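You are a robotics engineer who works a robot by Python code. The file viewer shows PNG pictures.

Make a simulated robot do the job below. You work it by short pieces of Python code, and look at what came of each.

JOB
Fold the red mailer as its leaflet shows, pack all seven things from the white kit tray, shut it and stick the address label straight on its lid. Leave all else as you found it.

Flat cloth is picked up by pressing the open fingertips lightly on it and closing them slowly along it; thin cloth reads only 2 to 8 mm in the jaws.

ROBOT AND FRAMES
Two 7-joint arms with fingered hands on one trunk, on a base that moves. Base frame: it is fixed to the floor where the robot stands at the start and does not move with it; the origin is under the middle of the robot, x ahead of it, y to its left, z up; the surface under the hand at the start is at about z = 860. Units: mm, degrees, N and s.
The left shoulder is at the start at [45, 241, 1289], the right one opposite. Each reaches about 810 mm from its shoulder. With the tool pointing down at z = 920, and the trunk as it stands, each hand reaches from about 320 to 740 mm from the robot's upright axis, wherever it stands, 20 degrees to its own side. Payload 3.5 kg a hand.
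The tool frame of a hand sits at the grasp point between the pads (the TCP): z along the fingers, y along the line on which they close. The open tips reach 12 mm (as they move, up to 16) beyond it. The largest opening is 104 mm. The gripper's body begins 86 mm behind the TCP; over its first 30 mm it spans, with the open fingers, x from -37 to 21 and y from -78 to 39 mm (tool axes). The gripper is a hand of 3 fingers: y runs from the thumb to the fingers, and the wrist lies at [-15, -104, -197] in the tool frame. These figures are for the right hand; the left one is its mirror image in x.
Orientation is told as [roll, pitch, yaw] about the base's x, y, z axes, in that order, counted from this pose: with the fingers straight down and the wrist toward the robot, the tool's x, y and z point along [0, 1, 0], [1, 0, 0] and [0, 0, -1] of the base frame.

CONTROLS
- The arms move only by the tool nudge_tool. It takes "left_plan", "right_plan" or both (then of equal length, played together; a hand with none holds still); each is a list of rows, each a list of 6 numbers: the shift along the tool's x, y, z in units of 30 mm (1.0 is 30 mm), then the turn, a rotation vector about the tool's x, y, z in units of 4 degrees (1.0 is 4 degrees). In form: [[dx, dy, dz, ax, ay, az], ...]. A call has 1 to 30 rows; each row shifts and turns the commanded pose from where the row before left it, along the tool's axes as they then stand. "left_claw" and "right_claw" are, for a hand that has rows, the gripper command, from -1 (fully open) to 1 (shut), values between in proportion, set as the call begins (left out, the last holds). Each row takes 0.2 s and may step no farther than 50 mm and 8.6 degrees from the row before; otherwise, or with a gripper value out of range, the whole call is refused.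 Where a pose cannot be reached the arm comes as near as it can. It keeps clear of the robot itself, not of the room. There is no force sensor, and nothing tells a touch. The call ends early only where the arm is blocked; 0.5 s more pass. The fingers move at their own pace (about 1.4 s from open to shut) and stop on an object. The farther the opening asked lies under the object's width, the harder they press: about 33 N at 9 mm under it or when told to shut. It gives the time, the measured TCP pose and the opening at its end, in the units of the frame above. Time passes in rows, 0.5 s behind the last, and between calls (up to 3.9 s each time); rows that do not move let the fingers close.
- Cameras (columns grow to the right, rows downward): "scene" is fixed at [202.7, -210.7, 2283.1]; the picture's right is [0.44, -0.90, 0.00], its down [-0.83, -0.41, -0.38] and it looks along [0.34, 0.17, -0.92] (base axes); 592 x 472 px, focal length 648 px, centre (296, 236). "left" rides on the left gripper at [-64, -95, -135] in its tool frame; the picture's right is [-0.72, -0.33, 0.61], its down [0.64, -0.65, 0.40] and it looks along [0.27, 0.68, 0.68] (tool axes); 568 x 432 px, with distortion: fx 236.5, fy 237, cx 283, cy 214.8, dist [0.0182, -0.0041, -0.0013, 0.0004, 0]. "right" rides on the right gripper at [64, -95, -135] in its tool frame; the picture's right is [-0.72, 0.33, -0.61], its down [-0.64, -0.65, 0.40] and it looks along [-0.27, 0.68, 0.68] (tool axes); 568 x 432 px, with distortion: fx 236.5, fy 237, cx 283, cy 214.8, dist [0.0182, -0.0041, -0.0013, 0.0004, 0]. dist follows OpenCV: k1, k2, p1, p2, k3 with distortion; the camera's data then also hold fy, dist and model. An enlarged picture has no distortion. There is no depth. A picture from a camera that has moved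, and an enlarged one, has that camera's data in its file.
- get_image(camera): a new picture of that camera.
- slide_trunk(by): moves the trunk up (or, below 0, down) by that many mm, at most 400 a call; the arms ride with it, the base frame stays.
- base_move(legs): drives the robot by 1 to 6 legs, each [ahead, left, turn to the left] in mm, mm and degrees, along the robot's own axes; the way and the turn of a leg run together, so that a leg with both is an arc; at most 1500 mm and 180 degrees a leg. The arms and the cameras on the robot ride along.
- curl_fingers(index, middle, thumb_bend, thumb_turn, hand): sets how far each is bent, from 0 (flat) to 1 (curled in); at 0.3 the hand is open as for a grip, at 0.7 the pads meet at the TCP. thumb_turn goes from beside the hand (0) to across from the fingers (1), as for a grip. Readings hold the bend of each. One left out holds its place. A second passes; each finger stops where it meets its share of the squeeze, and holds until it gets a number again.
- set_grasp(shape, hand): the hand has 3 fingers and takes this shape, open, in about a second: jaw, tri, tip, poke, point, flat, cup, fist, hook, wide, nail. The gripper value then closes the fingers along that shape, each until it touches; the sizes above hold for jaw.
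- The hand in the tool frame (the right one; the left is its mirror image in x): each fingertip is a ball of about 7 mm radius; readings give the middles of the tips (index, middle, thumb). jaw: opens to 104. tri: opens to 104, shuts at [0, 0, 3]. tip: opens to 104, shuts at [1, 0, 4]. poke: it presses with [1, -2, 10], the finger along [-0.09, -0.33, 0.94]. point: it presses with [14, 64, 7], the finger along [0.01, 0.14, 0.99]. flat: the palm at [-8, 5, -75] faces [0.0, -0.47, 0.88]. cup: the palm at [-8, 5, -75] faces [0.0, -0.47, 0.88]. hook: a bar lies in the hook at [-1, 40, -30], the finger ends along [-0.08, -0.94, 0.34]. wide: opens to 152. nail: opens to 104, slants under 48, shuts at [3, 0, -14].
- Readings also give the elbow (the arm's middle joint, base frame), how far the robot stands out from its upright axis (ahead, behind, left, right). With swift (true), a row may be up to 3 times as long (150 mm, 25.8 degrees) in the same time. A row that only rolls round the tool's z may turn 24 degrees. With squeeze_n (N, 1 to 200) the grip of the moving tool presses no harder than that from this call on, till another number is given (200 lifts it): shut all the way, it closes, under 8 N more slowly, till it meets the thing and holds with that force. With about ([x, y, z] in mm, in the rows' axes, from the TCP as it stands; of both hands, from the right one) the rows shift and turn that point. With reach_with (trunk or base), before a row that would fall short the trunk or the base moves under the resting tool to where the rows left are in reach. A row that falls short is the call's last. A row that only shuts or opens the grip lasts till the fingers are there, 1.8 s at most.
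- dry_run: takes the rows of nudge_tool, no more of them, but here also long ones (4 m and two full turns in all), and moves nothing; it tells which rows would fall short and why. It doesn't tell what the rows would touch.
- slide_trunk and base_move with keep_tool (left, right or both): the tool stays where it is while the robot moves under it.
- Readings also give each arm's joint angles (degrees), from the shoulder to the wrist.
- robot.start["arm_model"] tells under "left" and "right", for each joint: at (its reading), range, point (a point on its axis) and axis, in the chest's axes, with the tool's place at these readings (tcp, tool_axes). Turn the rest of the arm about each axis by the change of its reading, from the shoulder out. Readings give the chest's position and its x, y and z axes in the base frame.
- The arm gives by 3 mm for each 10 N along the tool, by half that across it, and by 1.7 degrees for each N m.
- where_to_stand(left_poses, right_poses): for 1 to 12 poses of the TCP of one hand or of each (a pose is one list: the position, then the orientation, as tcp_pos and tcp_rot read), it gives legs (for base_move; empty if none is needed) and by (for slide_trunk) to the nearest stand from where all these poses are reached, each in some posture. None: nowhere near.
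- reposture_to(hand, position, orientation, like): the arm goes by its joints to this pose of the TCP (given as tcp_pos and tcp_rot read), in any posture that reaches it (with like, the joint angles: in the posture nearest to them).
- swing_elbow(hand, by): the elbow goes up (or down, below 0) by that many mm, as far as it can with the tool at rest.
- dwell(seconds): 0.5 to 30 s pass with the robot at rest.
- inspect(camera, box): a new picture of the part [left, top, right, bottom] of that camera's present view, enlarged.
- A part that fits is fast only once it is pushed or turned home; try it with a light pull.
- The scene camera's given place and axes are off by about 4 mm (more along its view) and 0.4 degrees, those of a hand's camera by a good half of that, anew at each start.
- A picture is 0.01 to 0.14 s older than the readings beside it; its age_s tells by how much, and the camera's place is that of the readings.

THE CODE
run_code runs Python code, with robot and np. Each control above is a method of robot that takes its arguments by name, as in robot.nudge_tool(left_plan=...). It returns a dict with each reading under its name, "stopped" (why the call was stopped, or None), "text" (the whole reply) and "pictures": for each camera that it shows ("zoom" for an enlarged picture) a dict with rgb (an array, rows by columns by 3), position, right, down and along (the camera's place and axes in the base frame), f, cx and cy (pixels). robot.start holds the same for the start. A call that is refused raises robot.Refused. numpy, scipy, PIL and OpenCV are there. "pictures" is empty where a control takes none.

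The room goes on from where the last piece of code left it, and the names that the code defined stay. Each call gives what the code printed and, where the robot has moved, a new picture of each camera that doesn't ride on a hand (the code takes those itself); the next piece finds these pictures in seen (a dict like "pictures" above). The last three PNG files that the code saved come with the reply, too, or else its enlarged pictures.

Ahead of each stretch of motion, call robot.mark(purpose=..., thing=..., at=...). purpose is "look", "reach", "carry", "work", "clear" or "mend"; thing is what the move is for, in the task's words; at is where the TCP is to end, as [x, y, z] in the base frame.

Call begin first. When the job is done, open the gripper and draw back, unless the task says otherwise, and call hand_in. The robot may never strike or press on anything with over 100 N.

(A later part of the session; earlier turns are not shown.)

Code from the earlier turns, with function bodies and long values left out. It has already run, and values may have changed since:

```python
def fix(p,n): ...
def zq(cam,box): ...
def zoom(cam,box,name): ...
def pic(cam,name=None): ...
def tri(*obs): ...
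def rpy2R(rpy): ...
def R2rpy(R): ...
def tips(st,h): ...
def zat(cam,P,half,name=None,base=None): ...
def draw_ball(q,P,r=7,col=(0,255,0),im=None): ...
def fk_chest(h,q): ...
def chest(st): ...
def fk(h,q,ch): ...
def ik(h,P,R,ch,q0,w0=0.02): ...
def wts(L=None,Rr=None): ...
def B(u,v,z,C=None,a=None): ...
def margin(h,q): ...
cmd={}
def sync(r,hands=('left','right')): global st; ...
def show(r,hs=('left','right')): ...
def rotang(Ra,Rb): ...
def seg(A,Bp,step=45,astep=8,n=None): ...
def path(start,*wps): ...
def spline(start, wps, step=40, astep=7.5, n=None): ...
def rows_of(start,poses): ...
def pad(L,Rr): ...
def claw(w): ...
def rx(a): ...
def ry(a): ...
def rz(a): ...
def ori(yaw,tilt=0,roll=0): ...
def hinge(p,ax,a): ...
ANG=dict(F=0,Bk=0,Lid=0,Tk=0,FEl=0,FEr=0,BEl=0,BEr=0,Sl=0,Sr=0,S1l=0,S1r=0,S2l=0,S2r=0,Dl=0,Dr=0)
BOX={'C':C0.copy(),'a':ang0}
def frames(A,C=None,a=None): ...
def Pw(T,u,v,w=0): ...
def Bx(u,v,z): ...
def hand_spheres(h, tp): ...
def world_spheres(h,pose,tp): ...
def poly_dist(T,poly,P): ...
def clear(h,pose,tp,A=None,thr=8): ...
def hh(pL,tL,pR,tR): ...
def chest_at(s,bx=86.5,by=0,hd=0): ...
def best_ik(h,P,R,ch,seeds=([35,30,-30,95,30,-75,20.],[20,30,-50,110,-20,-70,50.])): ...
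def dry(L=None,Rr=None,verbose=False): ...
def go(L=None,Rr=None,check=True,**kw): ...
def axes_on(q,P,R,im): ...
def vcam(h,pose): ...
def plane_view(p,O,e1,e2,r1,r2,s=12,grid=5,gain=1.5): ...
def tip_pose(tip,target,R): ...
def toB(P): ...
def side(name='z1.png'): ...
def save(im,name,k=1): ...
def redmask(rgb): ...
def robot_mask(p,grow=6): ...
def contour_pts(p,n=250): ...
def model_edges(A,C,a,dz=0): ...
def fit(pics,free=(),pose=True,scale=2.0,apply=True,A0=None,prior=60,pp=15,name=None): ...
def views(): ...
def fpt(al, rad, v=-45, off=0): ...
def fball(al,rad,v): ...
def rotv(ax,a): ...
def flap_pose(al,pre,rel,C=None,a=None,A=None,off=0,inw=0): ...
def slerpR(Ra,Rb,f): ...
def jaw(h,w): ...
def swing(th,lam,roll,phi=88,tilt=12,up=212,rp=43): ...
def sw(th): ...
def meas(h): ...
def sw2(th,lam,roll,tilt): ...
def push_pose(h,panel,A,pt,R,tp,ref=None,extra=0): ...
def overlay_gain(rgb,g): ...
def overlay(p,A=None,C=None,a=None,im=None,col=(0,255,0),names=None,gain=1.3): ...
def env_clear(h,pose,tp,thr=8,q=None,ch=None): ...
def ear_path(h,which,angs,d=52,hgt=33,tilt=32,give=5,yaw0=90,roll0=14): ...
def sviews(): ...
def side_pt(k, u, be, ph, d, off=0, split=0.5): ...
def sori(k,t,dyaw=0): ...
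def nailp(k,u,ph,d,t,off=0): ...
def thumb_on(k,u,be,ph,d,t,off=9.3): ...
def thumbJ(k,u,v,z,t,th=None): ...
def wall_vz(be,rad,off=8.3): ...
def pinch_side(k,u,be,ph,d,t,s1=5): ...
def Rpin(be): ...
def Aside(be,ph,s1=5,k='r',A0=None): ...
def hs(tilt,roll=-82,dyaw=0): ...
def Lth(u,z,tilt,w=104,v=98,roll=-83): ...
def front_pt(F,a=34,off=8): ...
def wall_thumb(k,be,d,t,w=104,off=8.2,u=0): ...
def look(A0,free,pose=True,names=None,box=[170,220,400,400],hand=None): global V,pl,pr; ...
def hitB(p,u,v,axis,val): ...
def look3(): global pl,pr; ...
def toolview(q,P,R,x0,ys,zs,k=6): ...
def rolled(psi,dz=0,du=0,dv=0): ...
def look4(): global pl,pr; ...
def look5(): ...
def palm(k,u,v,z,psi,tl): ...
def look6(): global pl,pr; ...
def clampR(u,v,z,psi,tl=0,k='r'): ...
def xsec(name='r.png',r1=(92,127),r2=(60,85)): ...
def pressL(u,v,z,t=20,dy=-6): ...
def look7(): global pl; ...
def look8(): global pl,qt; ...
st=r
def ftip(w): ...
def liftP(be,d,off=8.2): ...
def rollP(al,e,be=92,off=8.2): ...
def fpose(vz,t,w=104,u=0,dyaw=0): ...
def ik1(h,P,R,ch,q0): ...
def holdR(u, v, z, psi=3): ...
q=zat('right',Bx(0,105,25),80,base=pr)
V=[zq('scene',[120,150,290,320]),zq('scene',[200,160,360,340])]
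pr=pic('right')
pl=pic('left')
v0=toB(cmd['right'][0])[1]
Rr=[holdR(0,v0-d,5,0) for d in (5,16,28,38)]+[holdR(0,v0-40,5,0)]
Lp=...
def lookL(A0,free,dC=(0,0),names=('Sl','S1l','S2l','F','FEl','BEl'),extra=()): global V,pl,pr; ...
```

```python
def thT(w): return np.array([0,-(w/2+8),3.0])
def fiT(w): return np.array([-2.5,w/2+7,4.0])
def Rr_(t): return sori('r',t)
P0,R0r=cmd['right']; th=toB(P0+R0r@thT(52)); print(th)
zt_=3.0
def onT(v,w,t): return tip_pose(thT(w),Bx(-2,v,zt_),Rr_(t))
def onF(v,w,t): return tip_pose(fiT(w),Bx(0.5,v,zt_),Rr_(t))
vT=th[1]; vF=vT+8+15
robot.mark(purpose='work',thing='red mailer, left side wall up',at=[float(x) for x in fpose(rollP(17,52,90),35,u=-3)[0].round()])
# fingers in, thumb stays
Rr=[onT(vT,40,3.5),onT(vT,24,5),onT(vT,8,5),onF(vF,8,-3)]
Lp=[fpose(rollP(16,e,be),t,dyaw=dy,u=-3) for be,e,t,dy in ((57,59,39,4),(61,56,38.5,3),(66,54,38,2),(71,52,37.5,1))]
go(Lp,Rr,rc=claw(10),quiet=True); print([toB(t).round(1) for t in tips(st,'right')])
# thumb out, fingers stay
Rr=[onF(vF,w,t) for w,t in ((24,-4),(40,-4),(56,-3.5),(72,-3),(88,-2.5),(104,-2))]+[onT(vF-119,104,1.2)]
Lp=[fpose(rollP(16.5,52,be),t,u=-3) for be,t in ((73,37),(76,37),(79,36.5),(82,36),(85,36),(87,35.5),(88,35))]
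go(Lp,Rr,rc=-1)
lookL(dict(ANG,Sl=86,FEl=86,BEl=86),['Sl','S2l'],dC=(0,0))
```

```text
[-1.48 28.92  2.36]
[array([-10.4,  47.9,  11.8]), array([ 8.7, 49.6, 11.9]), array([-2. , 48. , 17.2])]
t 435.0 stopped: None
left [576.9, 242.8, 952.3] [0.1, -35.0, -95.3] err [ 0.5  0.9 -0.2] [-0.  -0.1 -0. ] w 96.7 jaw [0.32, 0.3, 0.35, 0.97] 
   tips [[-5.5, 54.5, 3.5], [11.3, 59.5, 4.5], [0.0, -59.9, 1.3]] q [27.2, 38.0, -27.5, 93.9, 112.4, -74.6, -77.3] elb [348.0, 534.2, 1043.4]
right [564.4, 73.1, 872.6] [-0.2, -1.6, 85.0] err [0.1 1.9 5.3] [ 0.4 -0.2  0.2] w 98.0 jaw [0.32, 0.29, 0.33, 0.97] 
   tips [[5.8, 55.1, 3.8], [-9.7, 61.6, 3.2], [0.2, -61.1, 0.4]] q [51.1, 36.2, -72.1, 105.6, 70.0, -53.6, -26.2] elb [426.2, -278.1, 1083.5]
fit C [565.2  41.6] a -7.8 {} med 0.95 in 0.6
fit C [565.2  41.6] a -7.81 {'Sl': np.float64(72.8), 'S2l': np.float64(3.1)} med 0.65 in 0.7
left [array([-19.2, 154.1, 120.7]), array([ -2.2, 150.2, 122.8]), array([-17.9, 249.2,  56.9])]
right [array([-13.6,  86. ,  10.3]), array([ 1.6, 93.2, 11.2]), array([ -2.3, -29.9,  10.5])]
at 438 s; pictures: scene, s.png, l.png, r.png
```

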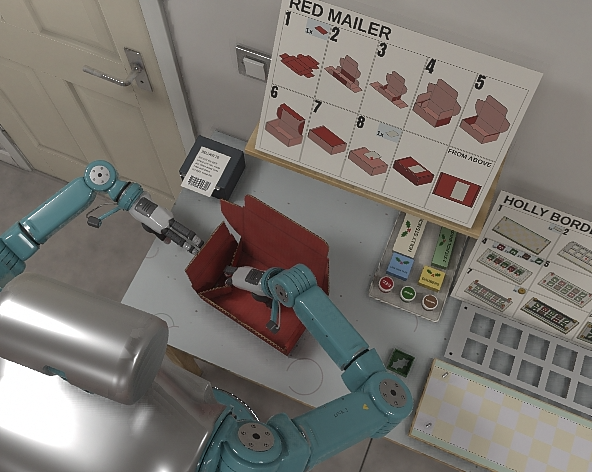

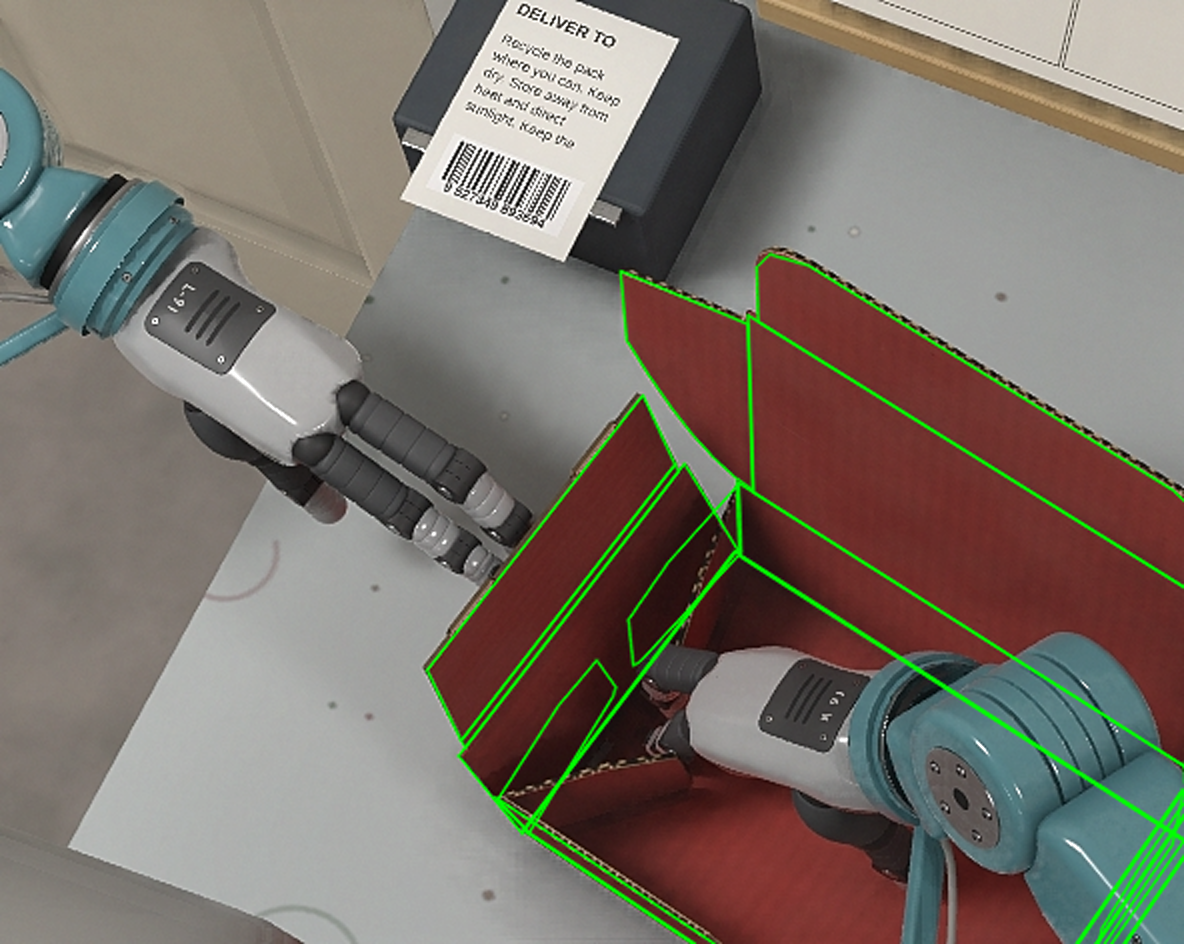

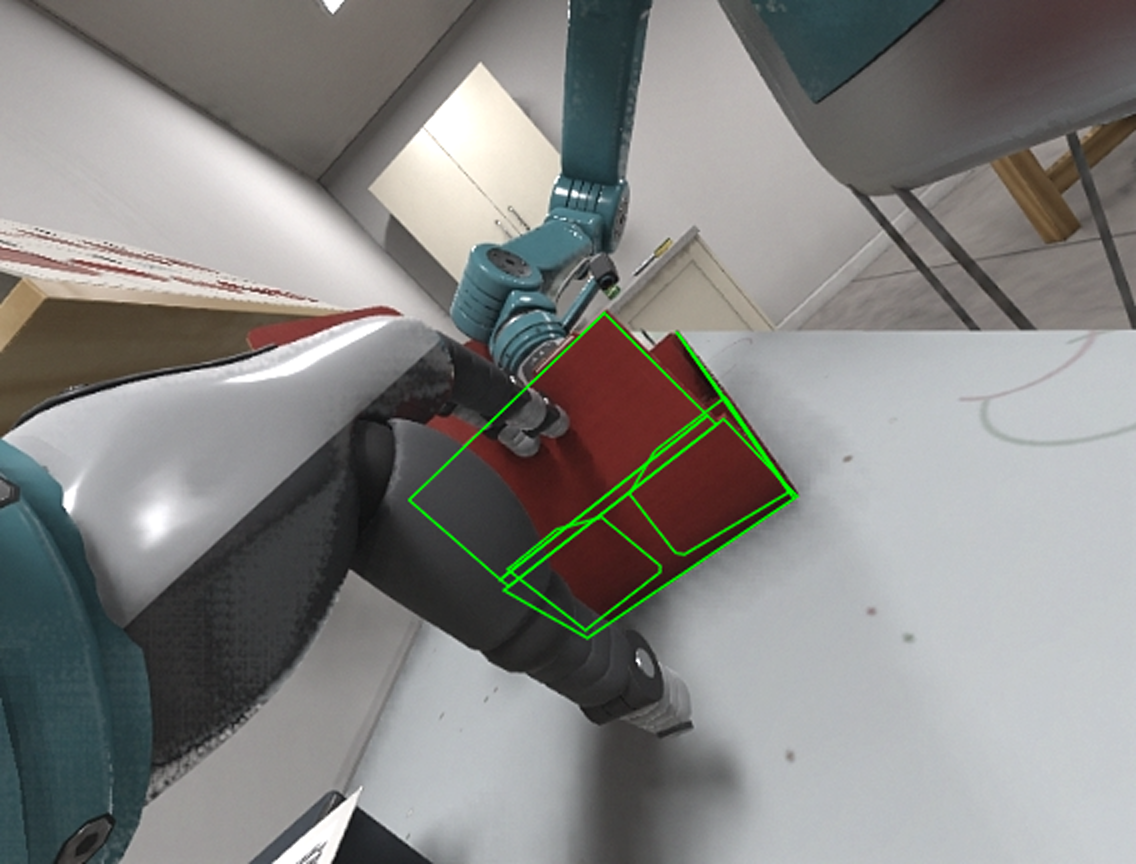

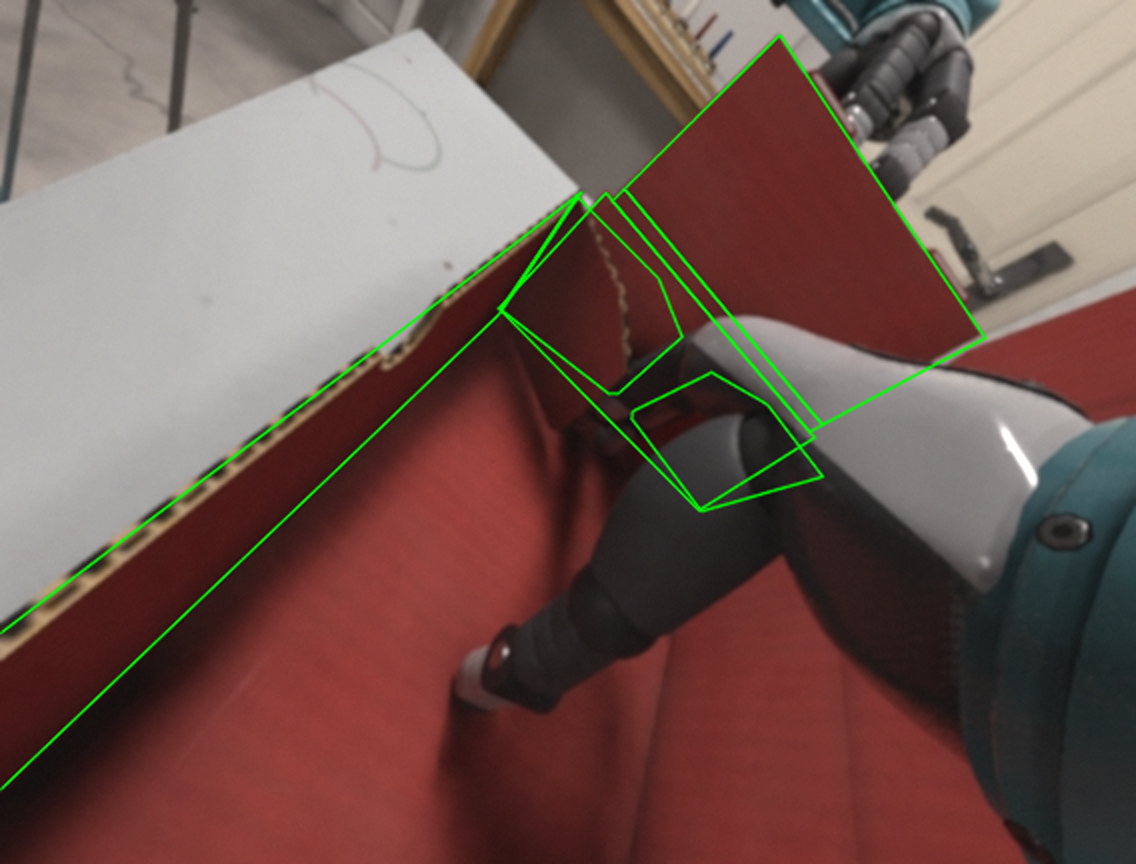

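```python
ANG.update(S1l=6.5,S2l=5.6)
P0,R0r=cmd['right']; tT=np.array([0,-60,2.]); TH=P0+R0r@tT+[0,0,-2.5]
Rr=[tip_pose(tT,TH,ori(BOX['a']+92,t)) for t in (3,6,7)]
Lp=[fpose(rollP(13,e,be),t,u=-4) for be,e,t in ((76,54,35),(81,53,35),(86,52,35),(89,52,35))]
robot.mark(purpose='work',thing='red mailer, left side wall up',at=[float(x) for x in Lp[-1][0].round()])
go(Lp,Rr); print([toB(t).round(1) for t in tips(st,'right')])
st=robot.curl_fingers(index=0.63,middle=0.63,hand='right'); show(st,['right'])
lookL(dict(ANG,Sl=88,FEl=89,BEl=89),['Sl','S2l'],dC=(0,0))
```

```text
t 440.8 stopped: None
left [580.2, 206.0, 953.2] [0.2, -35.0, -97.8] err [-1.   0.   0.5] [-0.  -0.2  0.1] w 96.7 jaw [0.31, 0.3, 0.35, 0.97] 
   tips [[-6.1, 57.2, 3.1], [10.6, 59.5, 4.6], [0.0, -59.9, 1.3]] q [31.3, 34.0, -32.3, 92.3, 110.3, -73.6, -75.9] elb [367.2, 515.9, 1037.5]
right [564.0, 71.8, 877.4] [-0.4, -6.0, 84.5] err [-0.8  1.3  6.6] [-1.  -0.3  0.3] w 93.8 jaw [0.3, 0.3, 0.38, 0.98] 
   tips [[6.5, 58.5, 3.0], [-11.8, 59.3, 3.9], [0.0, -56.1, 1.0]] q [49.3, 38.6, -70.3, 106.5, 73.2, -49.7, -29.6] elb [416.4, -289.0, 1085.1]
[array([-14.2,  88. ,  20.5]), array([ 4.1, 89.6, 19.8]), array([ -3.1, -25.8,  10.5])]
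t 442.6 stopped: None
right [564.3, 72.1, 877.6] [-0.5, -6.0, 84.3] err [-0.5  1.6  6.8] [-1.  -0.4  0.1] w 61.4 fingers [0.59, 0.43, 0.36, 0.98] 
   tips [[6.0, 20.4, 5.5], [-11.6, 43.8, 4.2], [-0.3, -56.7, 2.1]] q [49.2, 38.6, -70.3, 106.5, 73.2, -49.6, -29.6] elb [416.4, -289.0, 1085.1]
fit C [564.8  37.3] a -7.4 {} med 0.74 in 0.73
fit C [564.8  38.8] a -7.55 {'Sl': np.float64(90.8), 'S2l': np.float64(0.9)} med 0.62 in 0.75
left [array([-12.9, 119.3, 123.1]), array([  4.5, 116.5, 123.8]), array([ -6.6, 216.2,  57.4])]
right [array([-11.5,  53.6,  14.2]), array([ 5.4, 77.3, 18.1]), array([ -2.7, -23.2,   9.6])]
at 446 s; pictures: scene, s.png, l.png, r.png
```

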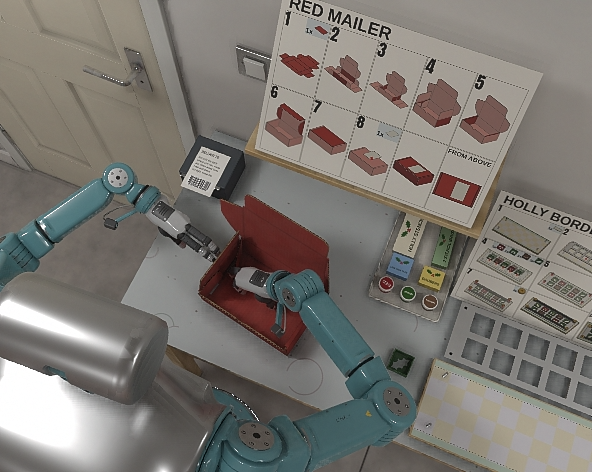

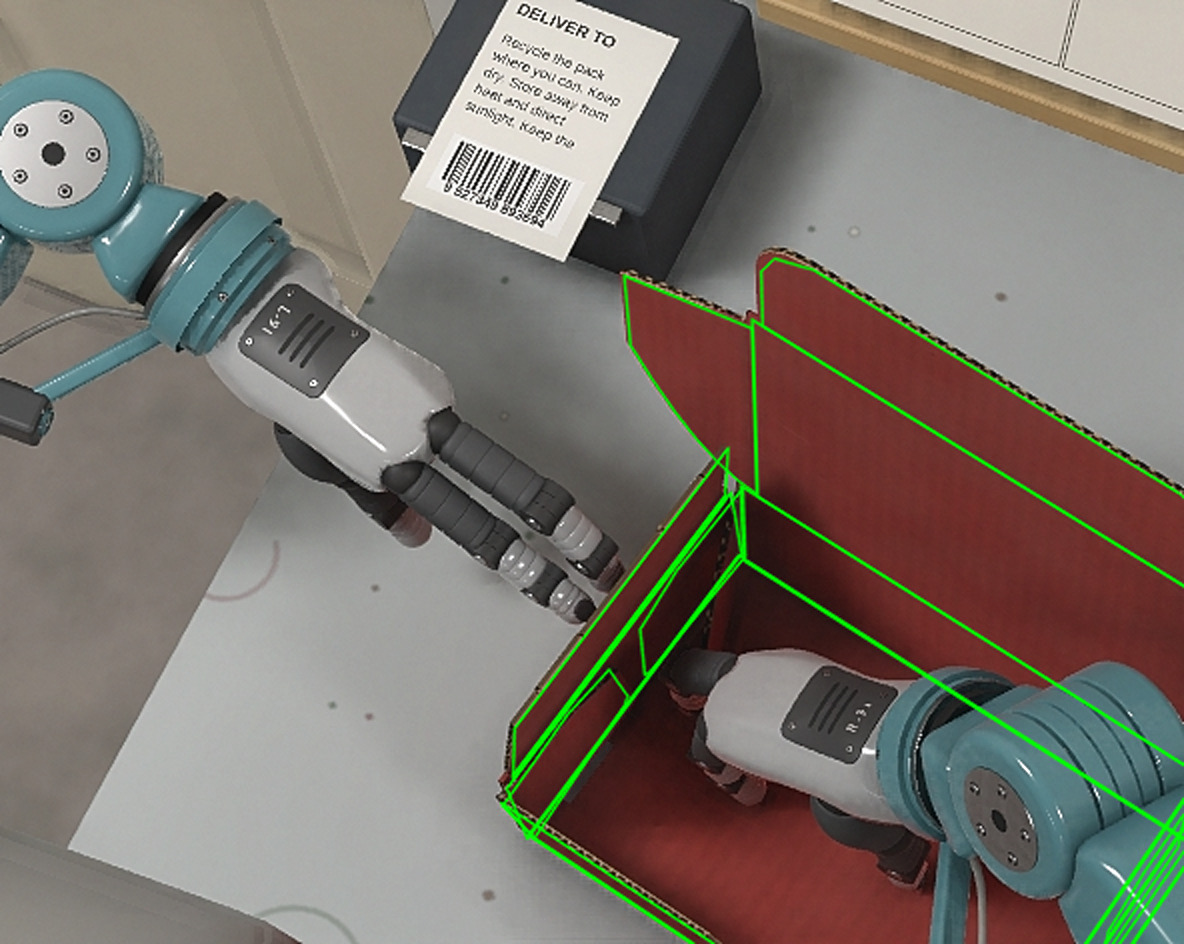

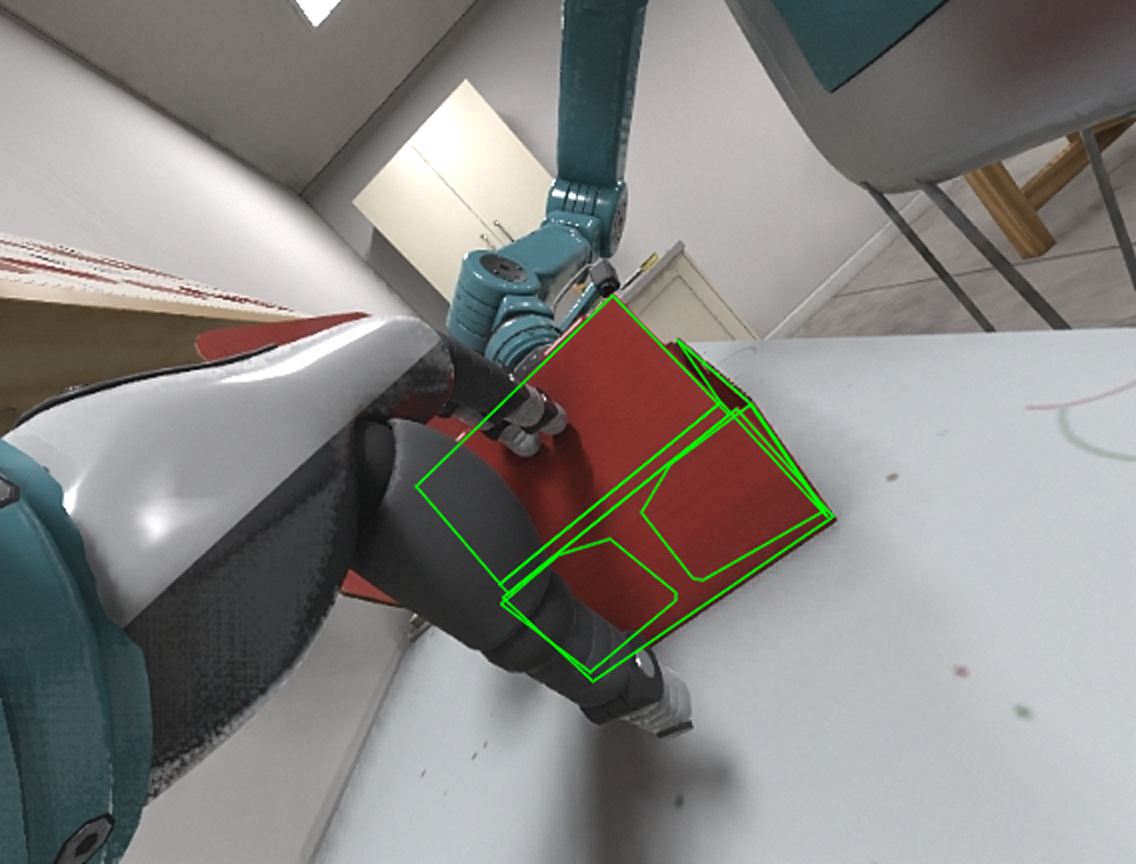

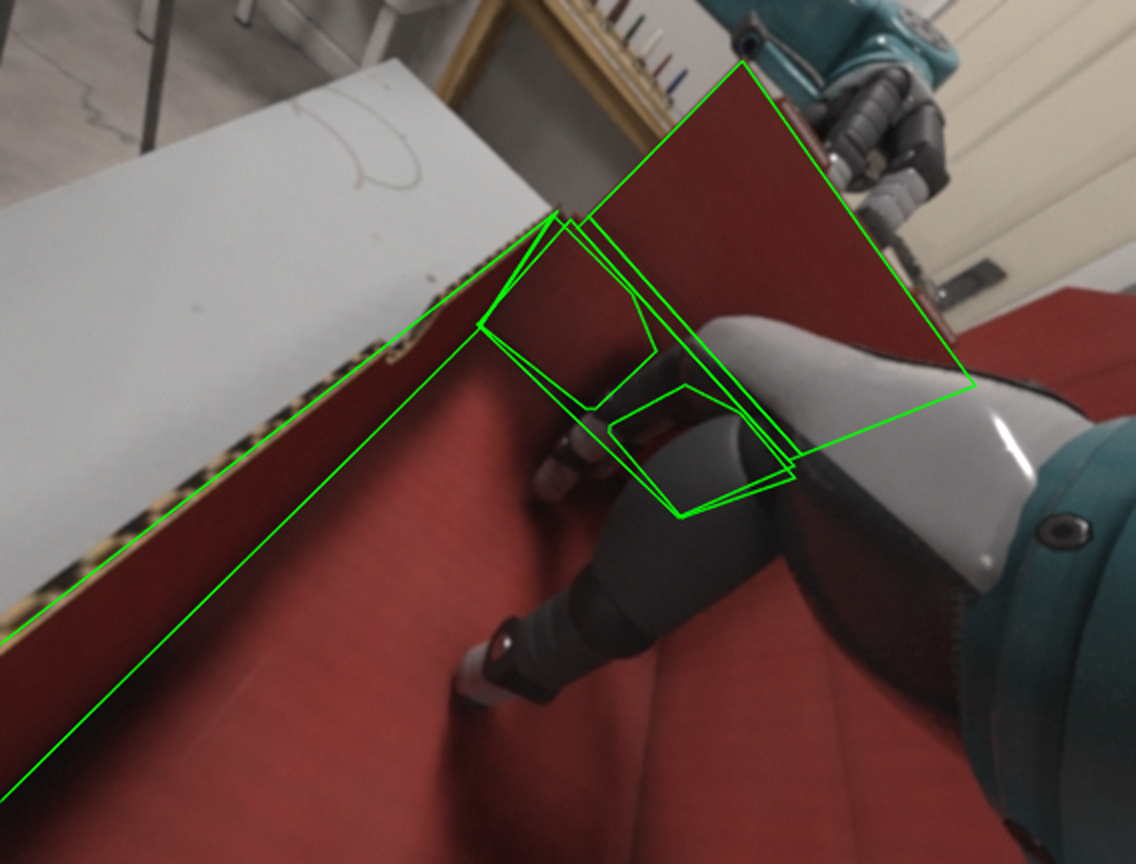

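```python
q=zat('scene',Bx(15,85,40),32); save(q['rgb'],'s.png',2)
a=q['rgb'].astype(float); save(np.clip(a*1.8,0,255).astype(np.uint8),'s.png',2)
q2=zat('right',Bx(5,80,30),70); save(np.clip(q2['rgb']*2.0,0,255).astype(np.uint8),'r.png',2)
A,_,_=fit([zq('scene',[130,150,300,320])],['BEl'],A0=dict(ANG,BEl=125),pose=False,apply=False)
save(overlay(q,dict(ANG,BEl=122),names=['BEl','Bk'],gain=1.8),'l.png',2)
```

```text
fit C [564.8  38.8] a -7.55 {'BEl': np.float64(153.5)} med 0.49 in 0.76
at 453 s; pictures: s.png, r.png, l.png
```

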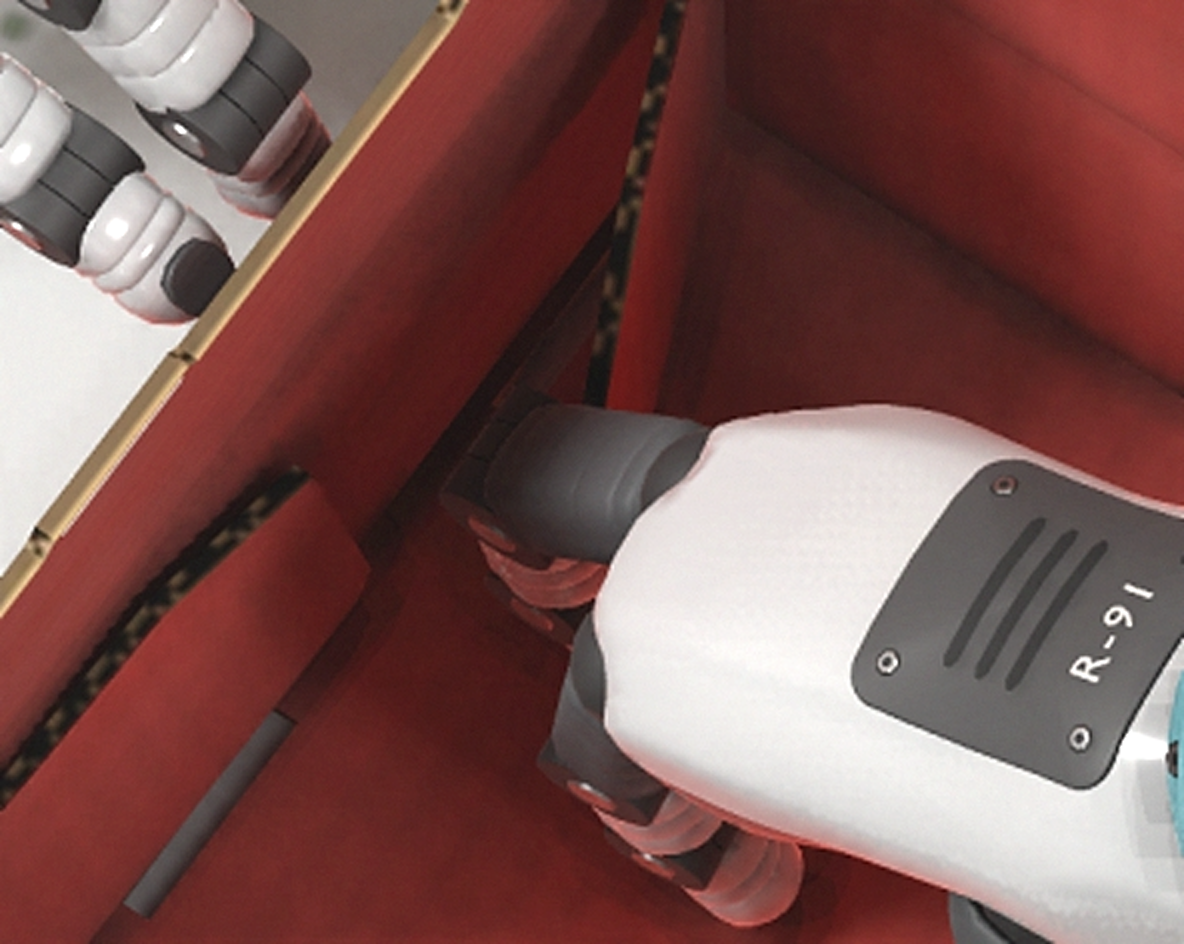

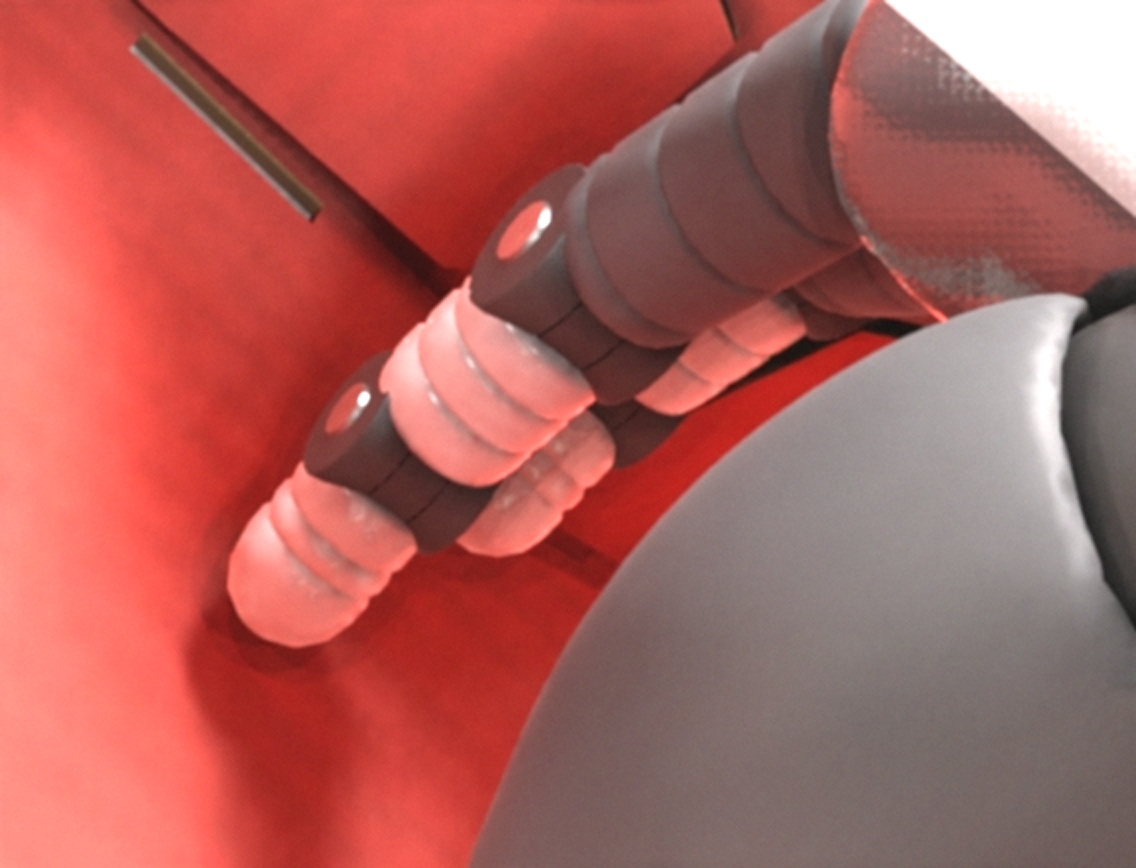

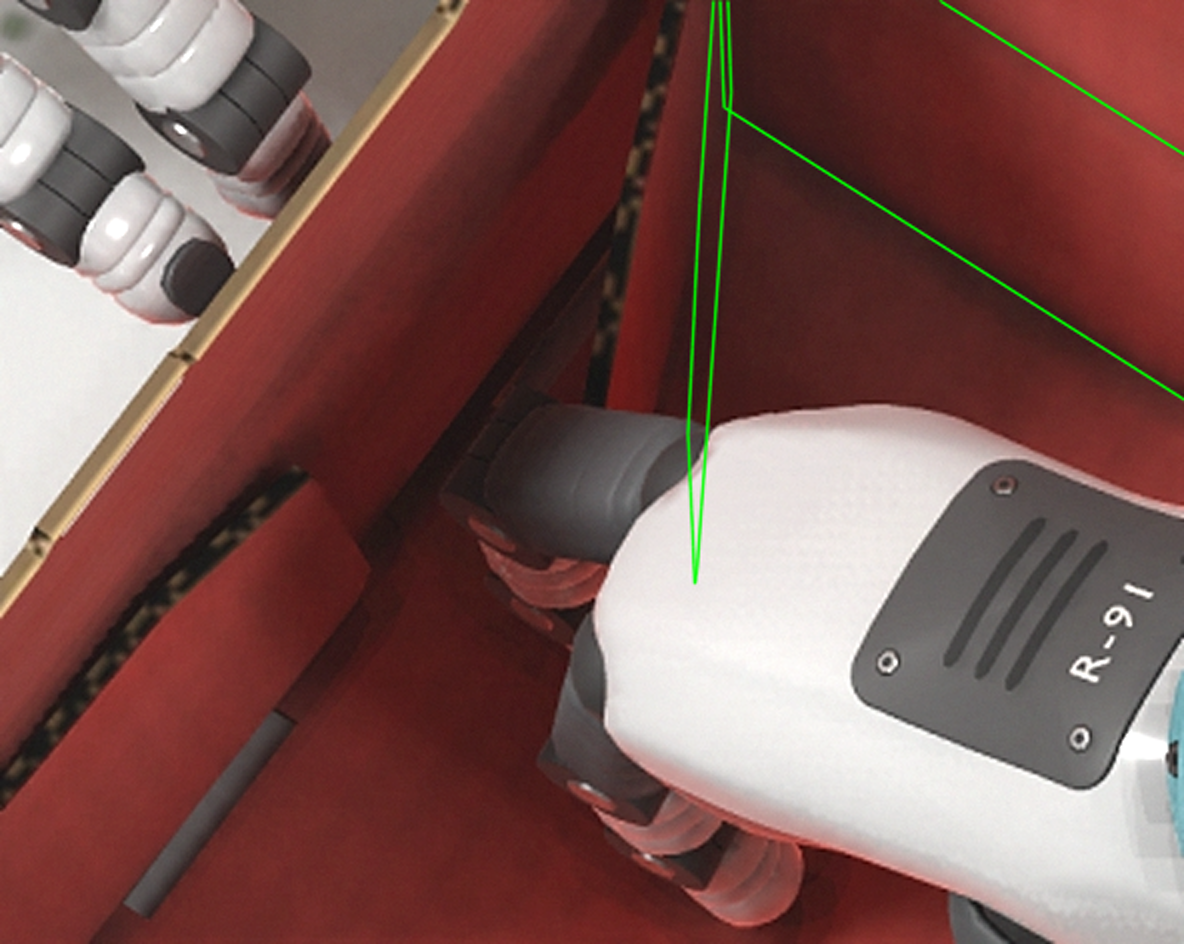

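```python
Rr=[tip_pose(tT,TH,rz(BOX['a'])@ry(-ps)@rz(-BOX['a'])@ori(BOX['a']+92+dy,7)) for dy,ps in ((4,1.5),(8,3),(9,4))]
back=[fpose(p,t,u=-4) for p,t in ((rollP(9,53,84),34),(rollP(7,54,72),32),(rollP(4,55,60),30),(rollP(2,56,49),29),(liftP(41,126),28),(liftP(39,126),28))]
Lp=[cmd['left']]*3+back
for p in back: print(toB(p[0]+p[1]@ftip(104)).round(),toB(p[0]+p[1]@thT(104)).round())
robot.mark(purpose='mend',thing='red mailer, free the back ear and shift the hold',at=[float(x) for x in Lp[-1][0].round()])
go(Lp,Rr)
lookL(dict(ANG,Sl=46,S1l=1,S2l=1,FEl=82,BEl=82),['Sl','S2l'],dC=(0,0))
```

```text
[ -4. 129. 124.] [ -6. 228.  58.]
[ -4. 156. 119.] [ -7. 257.  57.]
[ -4. 182. 107.] [ -6. 286.  49.]
[ -4. 203.  92.] [ -7. 308.  35.]
[ -4. 216.  78.] [ -6. 322.  23.]
[ -4. 219.  74.] [ -6. 325.  19.]
t 456.3 stopped: None
left [593.0, 311.4, 909.4] [0.0, -28.0, -97.5] err [-1.2  1.1 -0.5] [0. 0. 0.] w 96.4 jaw [0.31, 0.3, 0.35, 0.97] 
   tips [[-6.1, 57.2, 3.1], [11.0, 58.7, 4.3], [0.0, -59.9, 1.3]] q [31.6, 40.4, -29.3, 80.7, 111.2, -83.1, -87.0] elb [359.4, 544.1, 1056.4]
right [555.6, 72.0, 877.1] [-4.1, -5.2, 93.9] err [1.  1.2 7.1] [-1.  -0.2 -0. ] w 57.5 fingers [0.63, 0.43, 0.36, 0.97] 
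   tips [[6.5, 15.7, 4.3], [-11.6, 43.8, 4.2], [0.8, -56.0, 1.8]] q [50.3, 38.4, -71.8, 107.1, 76.0, -51.2, -39.4] elb [420.7, -288.1, 1091.4]
fit C [564.8  38.2] a -7.86 {} med 0.89 in 0.7
fit C [565.   39.3] a -7.63 {'Sl': np.float64(51.4), 'S2l': np.float64(-2.8)} med 0.52 in 0.78
left [array([-14.3, 221.5,  73.5]), array([  2.8, 219.6,  73.2]), array([ -8.4, 325.7,  20.1])]
right [array([-22.9,  45.7,  13.8]), array([-10.8,  76.6,  17.7]), array([ -3.2, -23.4,  10.2])]
at 460 s; pictures: scene, s.png, l.png, r.png
```

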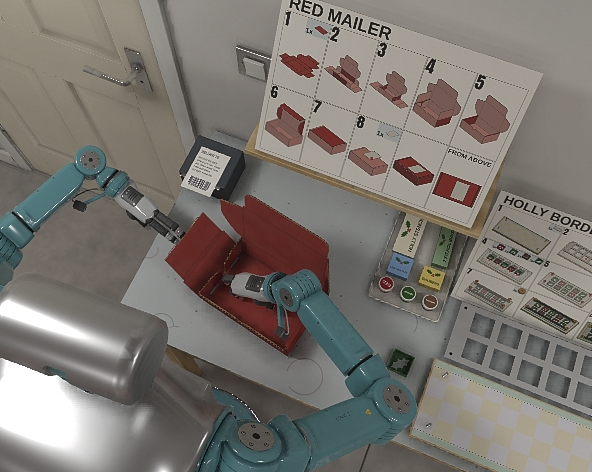

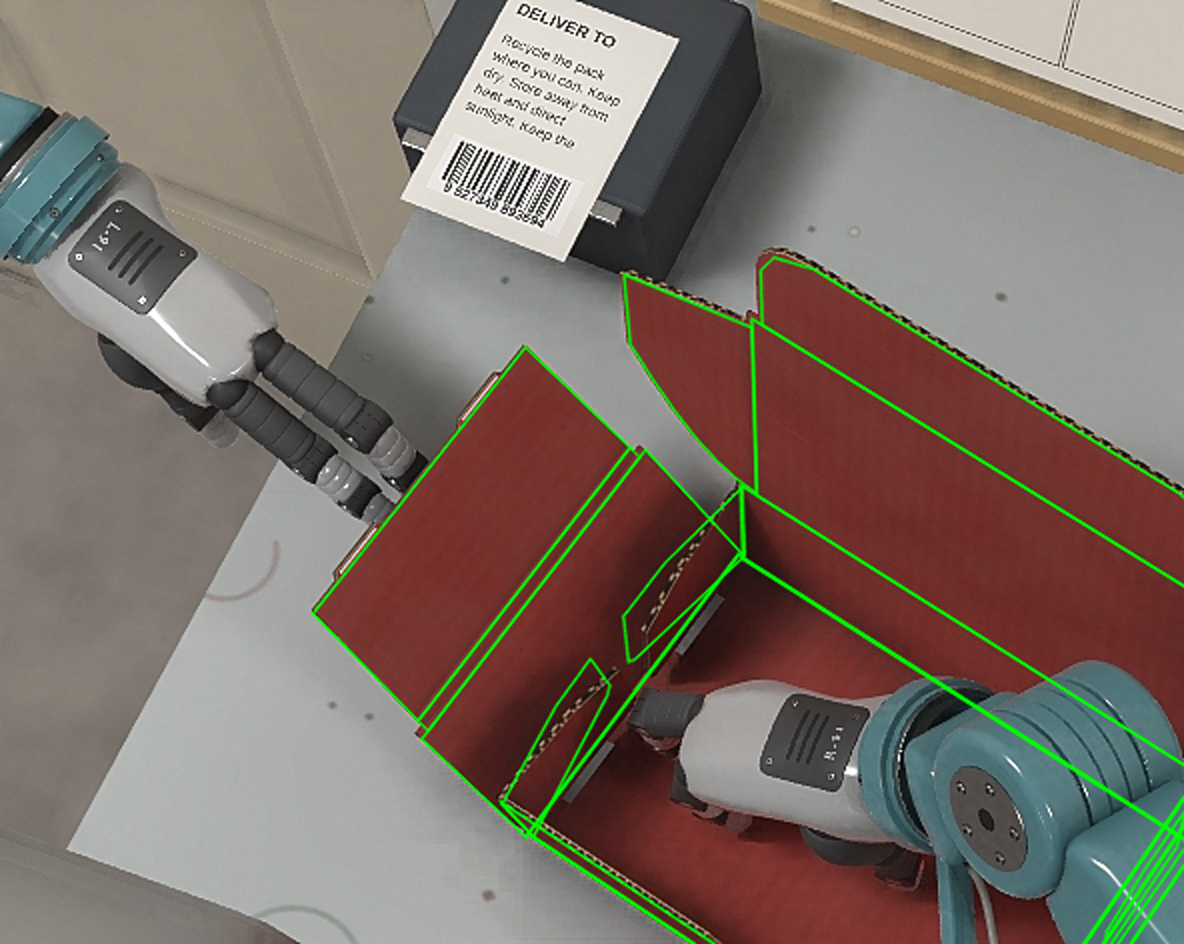

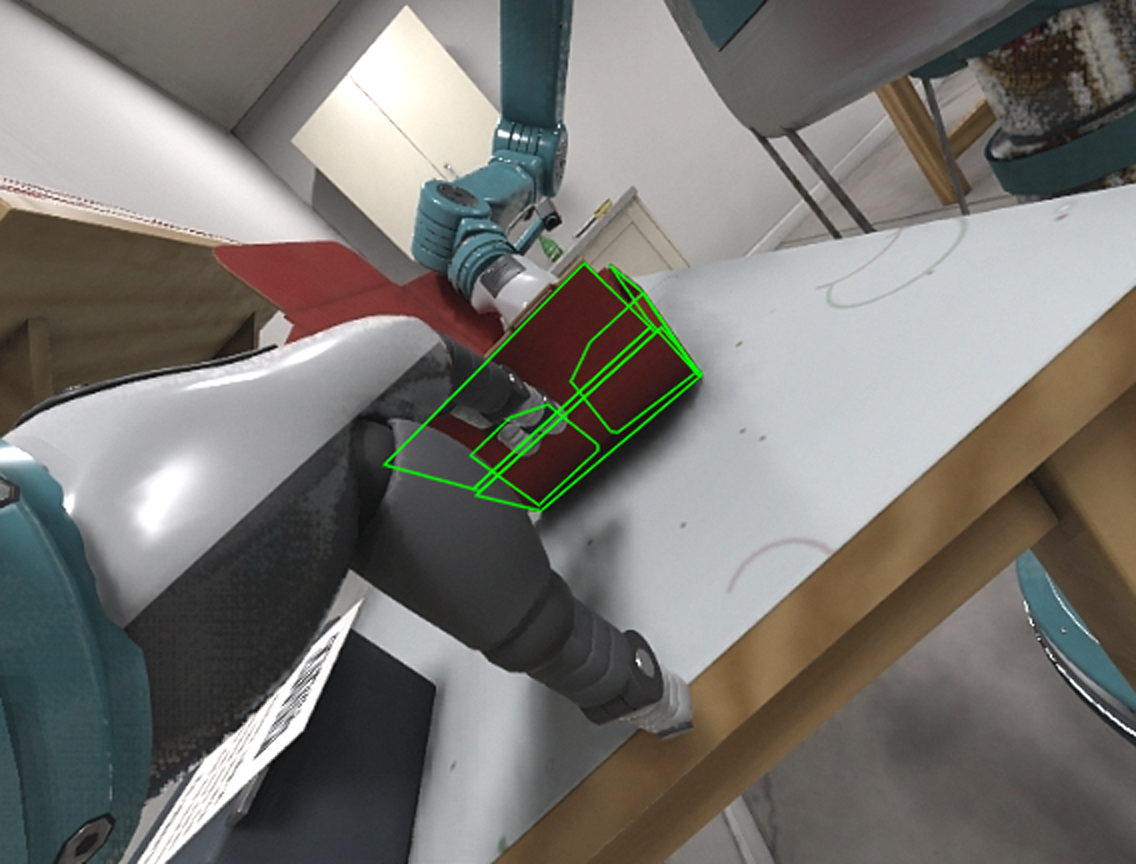

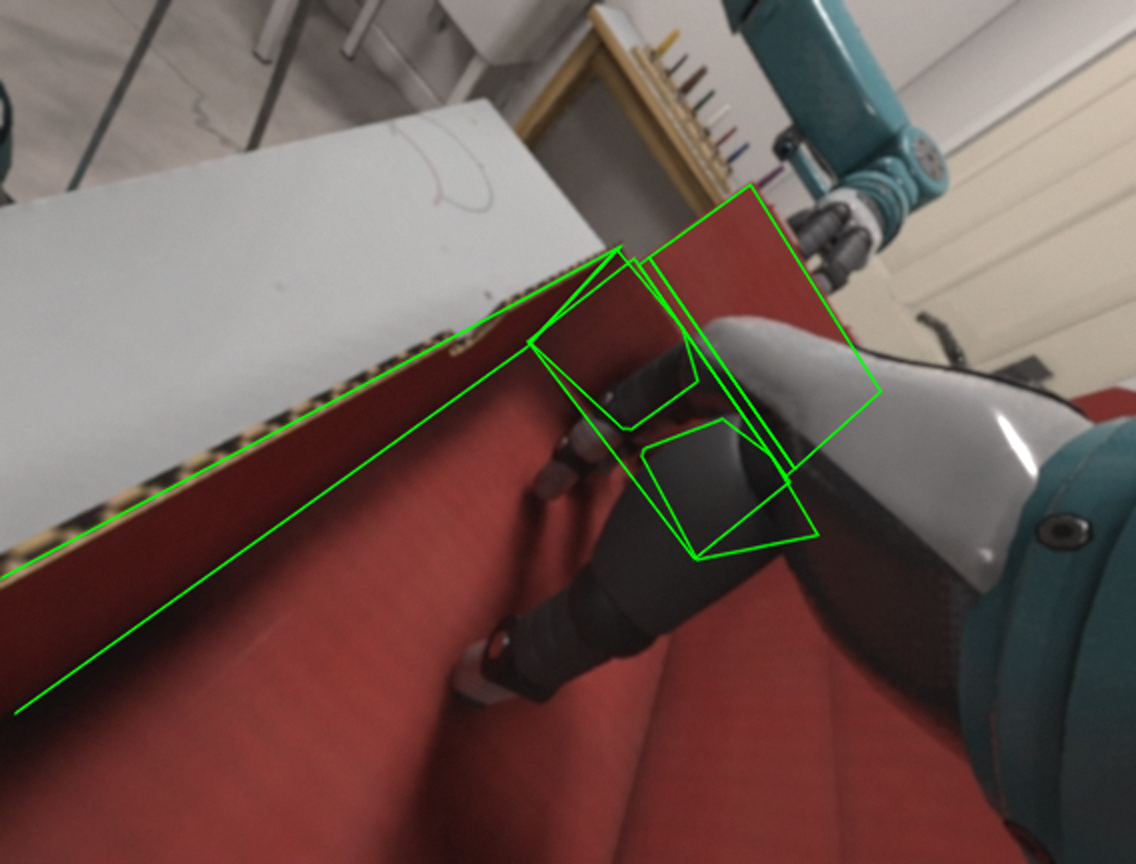

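```python
ANG.update(FEl=91,BEl=90)
P0,R0r=cmd['right']
Rr=[(P0+[0,-3,16],R0r),holdR(-18,-5,30,4),holdR(-19,-36,24,3),holdR(-19,-40,13,3),holdR(-19,-40,5,3)]
fw=[fpose(p,t,u=-3) for p,t in ((liftP(46,123),29),(rollP(7,49,56),31),(rollP(10,44,68),33),(rollP(12,39,79),34),(rollP(13,36,88),35),(rollP(17,35,92),35),(rollP(27,36,93),34),(rollP(38,38,93),33),(rollP(50,41,93),31))]
Lp=[cmd['left']]*4+fw
print(hh(Lp[-1],jaw('left',104),Rr[-1],jaw('right',84)),clear('right',Rr[-1],jaw('right',84),thr=8))
robot.mark(purpose='work',thing='red mailer, roll the left inner panel over',at=[float(x) for x in Lp[-1][0].round()])
go(Lp,Rr,rc=claw(84))
lookL(dict(ANG,Sl=93,S1l=35,S2l=10,FEl=92,BEl=92),['Sl','S1l'],dC=(0,0))
```

```text
(66, 'tipI', 'finger') base-finger:7.0 base-tipI:-7.2 base-tipM:-7.5 base-thumb:7.2 base-tipT:-6.1 FEr-thumb:2.0 Sr-thumb:3.4 S1r-thumb:-3.3 S2r-thumb:-3.3 table-tipI:-6.8 table-tipM:-5.9 table-tipT:-4.5
Traceback (most recent call last):
  File "code163", line 9, in <module>
    go(Lp,Rr,rc=claw(84))
    ~~^^^^^^^^^^^^^^^^^^^
  File "code26", line 15, in go
    return _go(L,Rr,**kw)
  File "code21", line 54, in go
    r=robot.nudge_tool(**kw); st=r
Refused: row 2 steps farther than a row can; nothing moved
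at 461 s; pictures: scene
```

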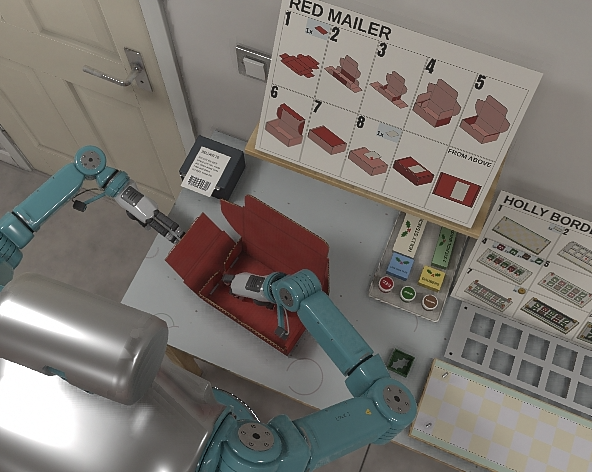

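```python
Rf=holdR(-19,-40,5,3)[1]
Rr=[(P0+[0,-3,16],slerpR(R0r,Rf,0.1)),(Bx(-18,-5,30),slerpR(R0r,Rf,0.55)),(Bx(-19,-35,24),Rf),holdR(-19,-39,13,3),holdR(-19,-39,5,3)]
robot.mark(purpose='work',thing='red mailer, roll the left inner panel over',at=[float(x) for x in Lp[-1][0].round()])
go(Lp,Rr,rc=claw(84))
def lookL(A0,free,dC=(0,0),names=('Sl','S1l','S2l','F','FEl','BEl'),box=None):
    global V,pl,pr
    V=[zq('scene',[150,170,310,330]),zq('scene',[240,190,390,370])]; pl=pic('left'); pr=pic('right')
    BOX['C']=BOX['C']+dC
    fit(V,[],apply=True,A0=A0,scale=3)
    fit(V,free,apply=True,A0=A0)
    for h in ('left','right'): print(h,[toB(t).round(1) for t in tips(st,h)])
    save(overlay(V[0],ANG),'s.png',2); save(overlay(pl,ANG,names=list(names)),'l.png',2); save(overlay(pr,ANG,names=list(names)),'r.png',2)
lookL(dict(ANG,Sl=93,S1l=35,S2l=10,FEl=92,BEl=92),['Sl','S1l'],dC=(0,0))
```

```text
t 465.4 stopped: None
left [576.9, 177.3, 935.8] [0.0, -31.5, -97.7] err [-0.8  1.3  0.9] [-0.5  0.1 -0.1] w 96.6 jaw [0.31, 0.29, 0.35, 0.97] 
   tips [[-6.1, 57.2, 3.1], [11.1, 60.0, 3.6], [0.0, -59.9, 1.3]] q [32.0, 30.7, -35.9, 93.3, 103.5, -70.6, -72.3] elb [372.0, 497.5, 1028.8]
right [539.0, 6.8, 873.0] [-3.3, -0.4, 82.4] err [-1.9  3.6  8. ] [ 1.  -0.4  0.1] w 85.6 jaw [0.37, 0.39, 0.36, 0.99] 
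   tips [[5.4, 48.9, 4.4], [-10.9, 47.6, 3.1], [-1.0, -49.8, 3.9]] q [46.6, 49.7, -70.2, 116.7, 67.0, -50.7, -25.2] elb [384.0, -332.1, 1104.0]
fit C [565.4  41.6] a -7.81 {} med 0.57 in 0.8
fit C [565.2  40.8] a -7.75 {'Sl': np.float64(90.5), 'S1l': np.float64(29.7)} med 0.34 in 0.86
left [array([-12.8,  86.4, 103. ]), array([  4.4,  83.8, 104.1]), array([ -6.8, 187.2,  43.4])]
right [array([-26.6,  11.7,   8.6]), array([-10.4,  10.4,  10.9]), array([-20. , -87. ,   8.8])]
at 469 s; pictures: scene, s.png, l.png, r.png
```

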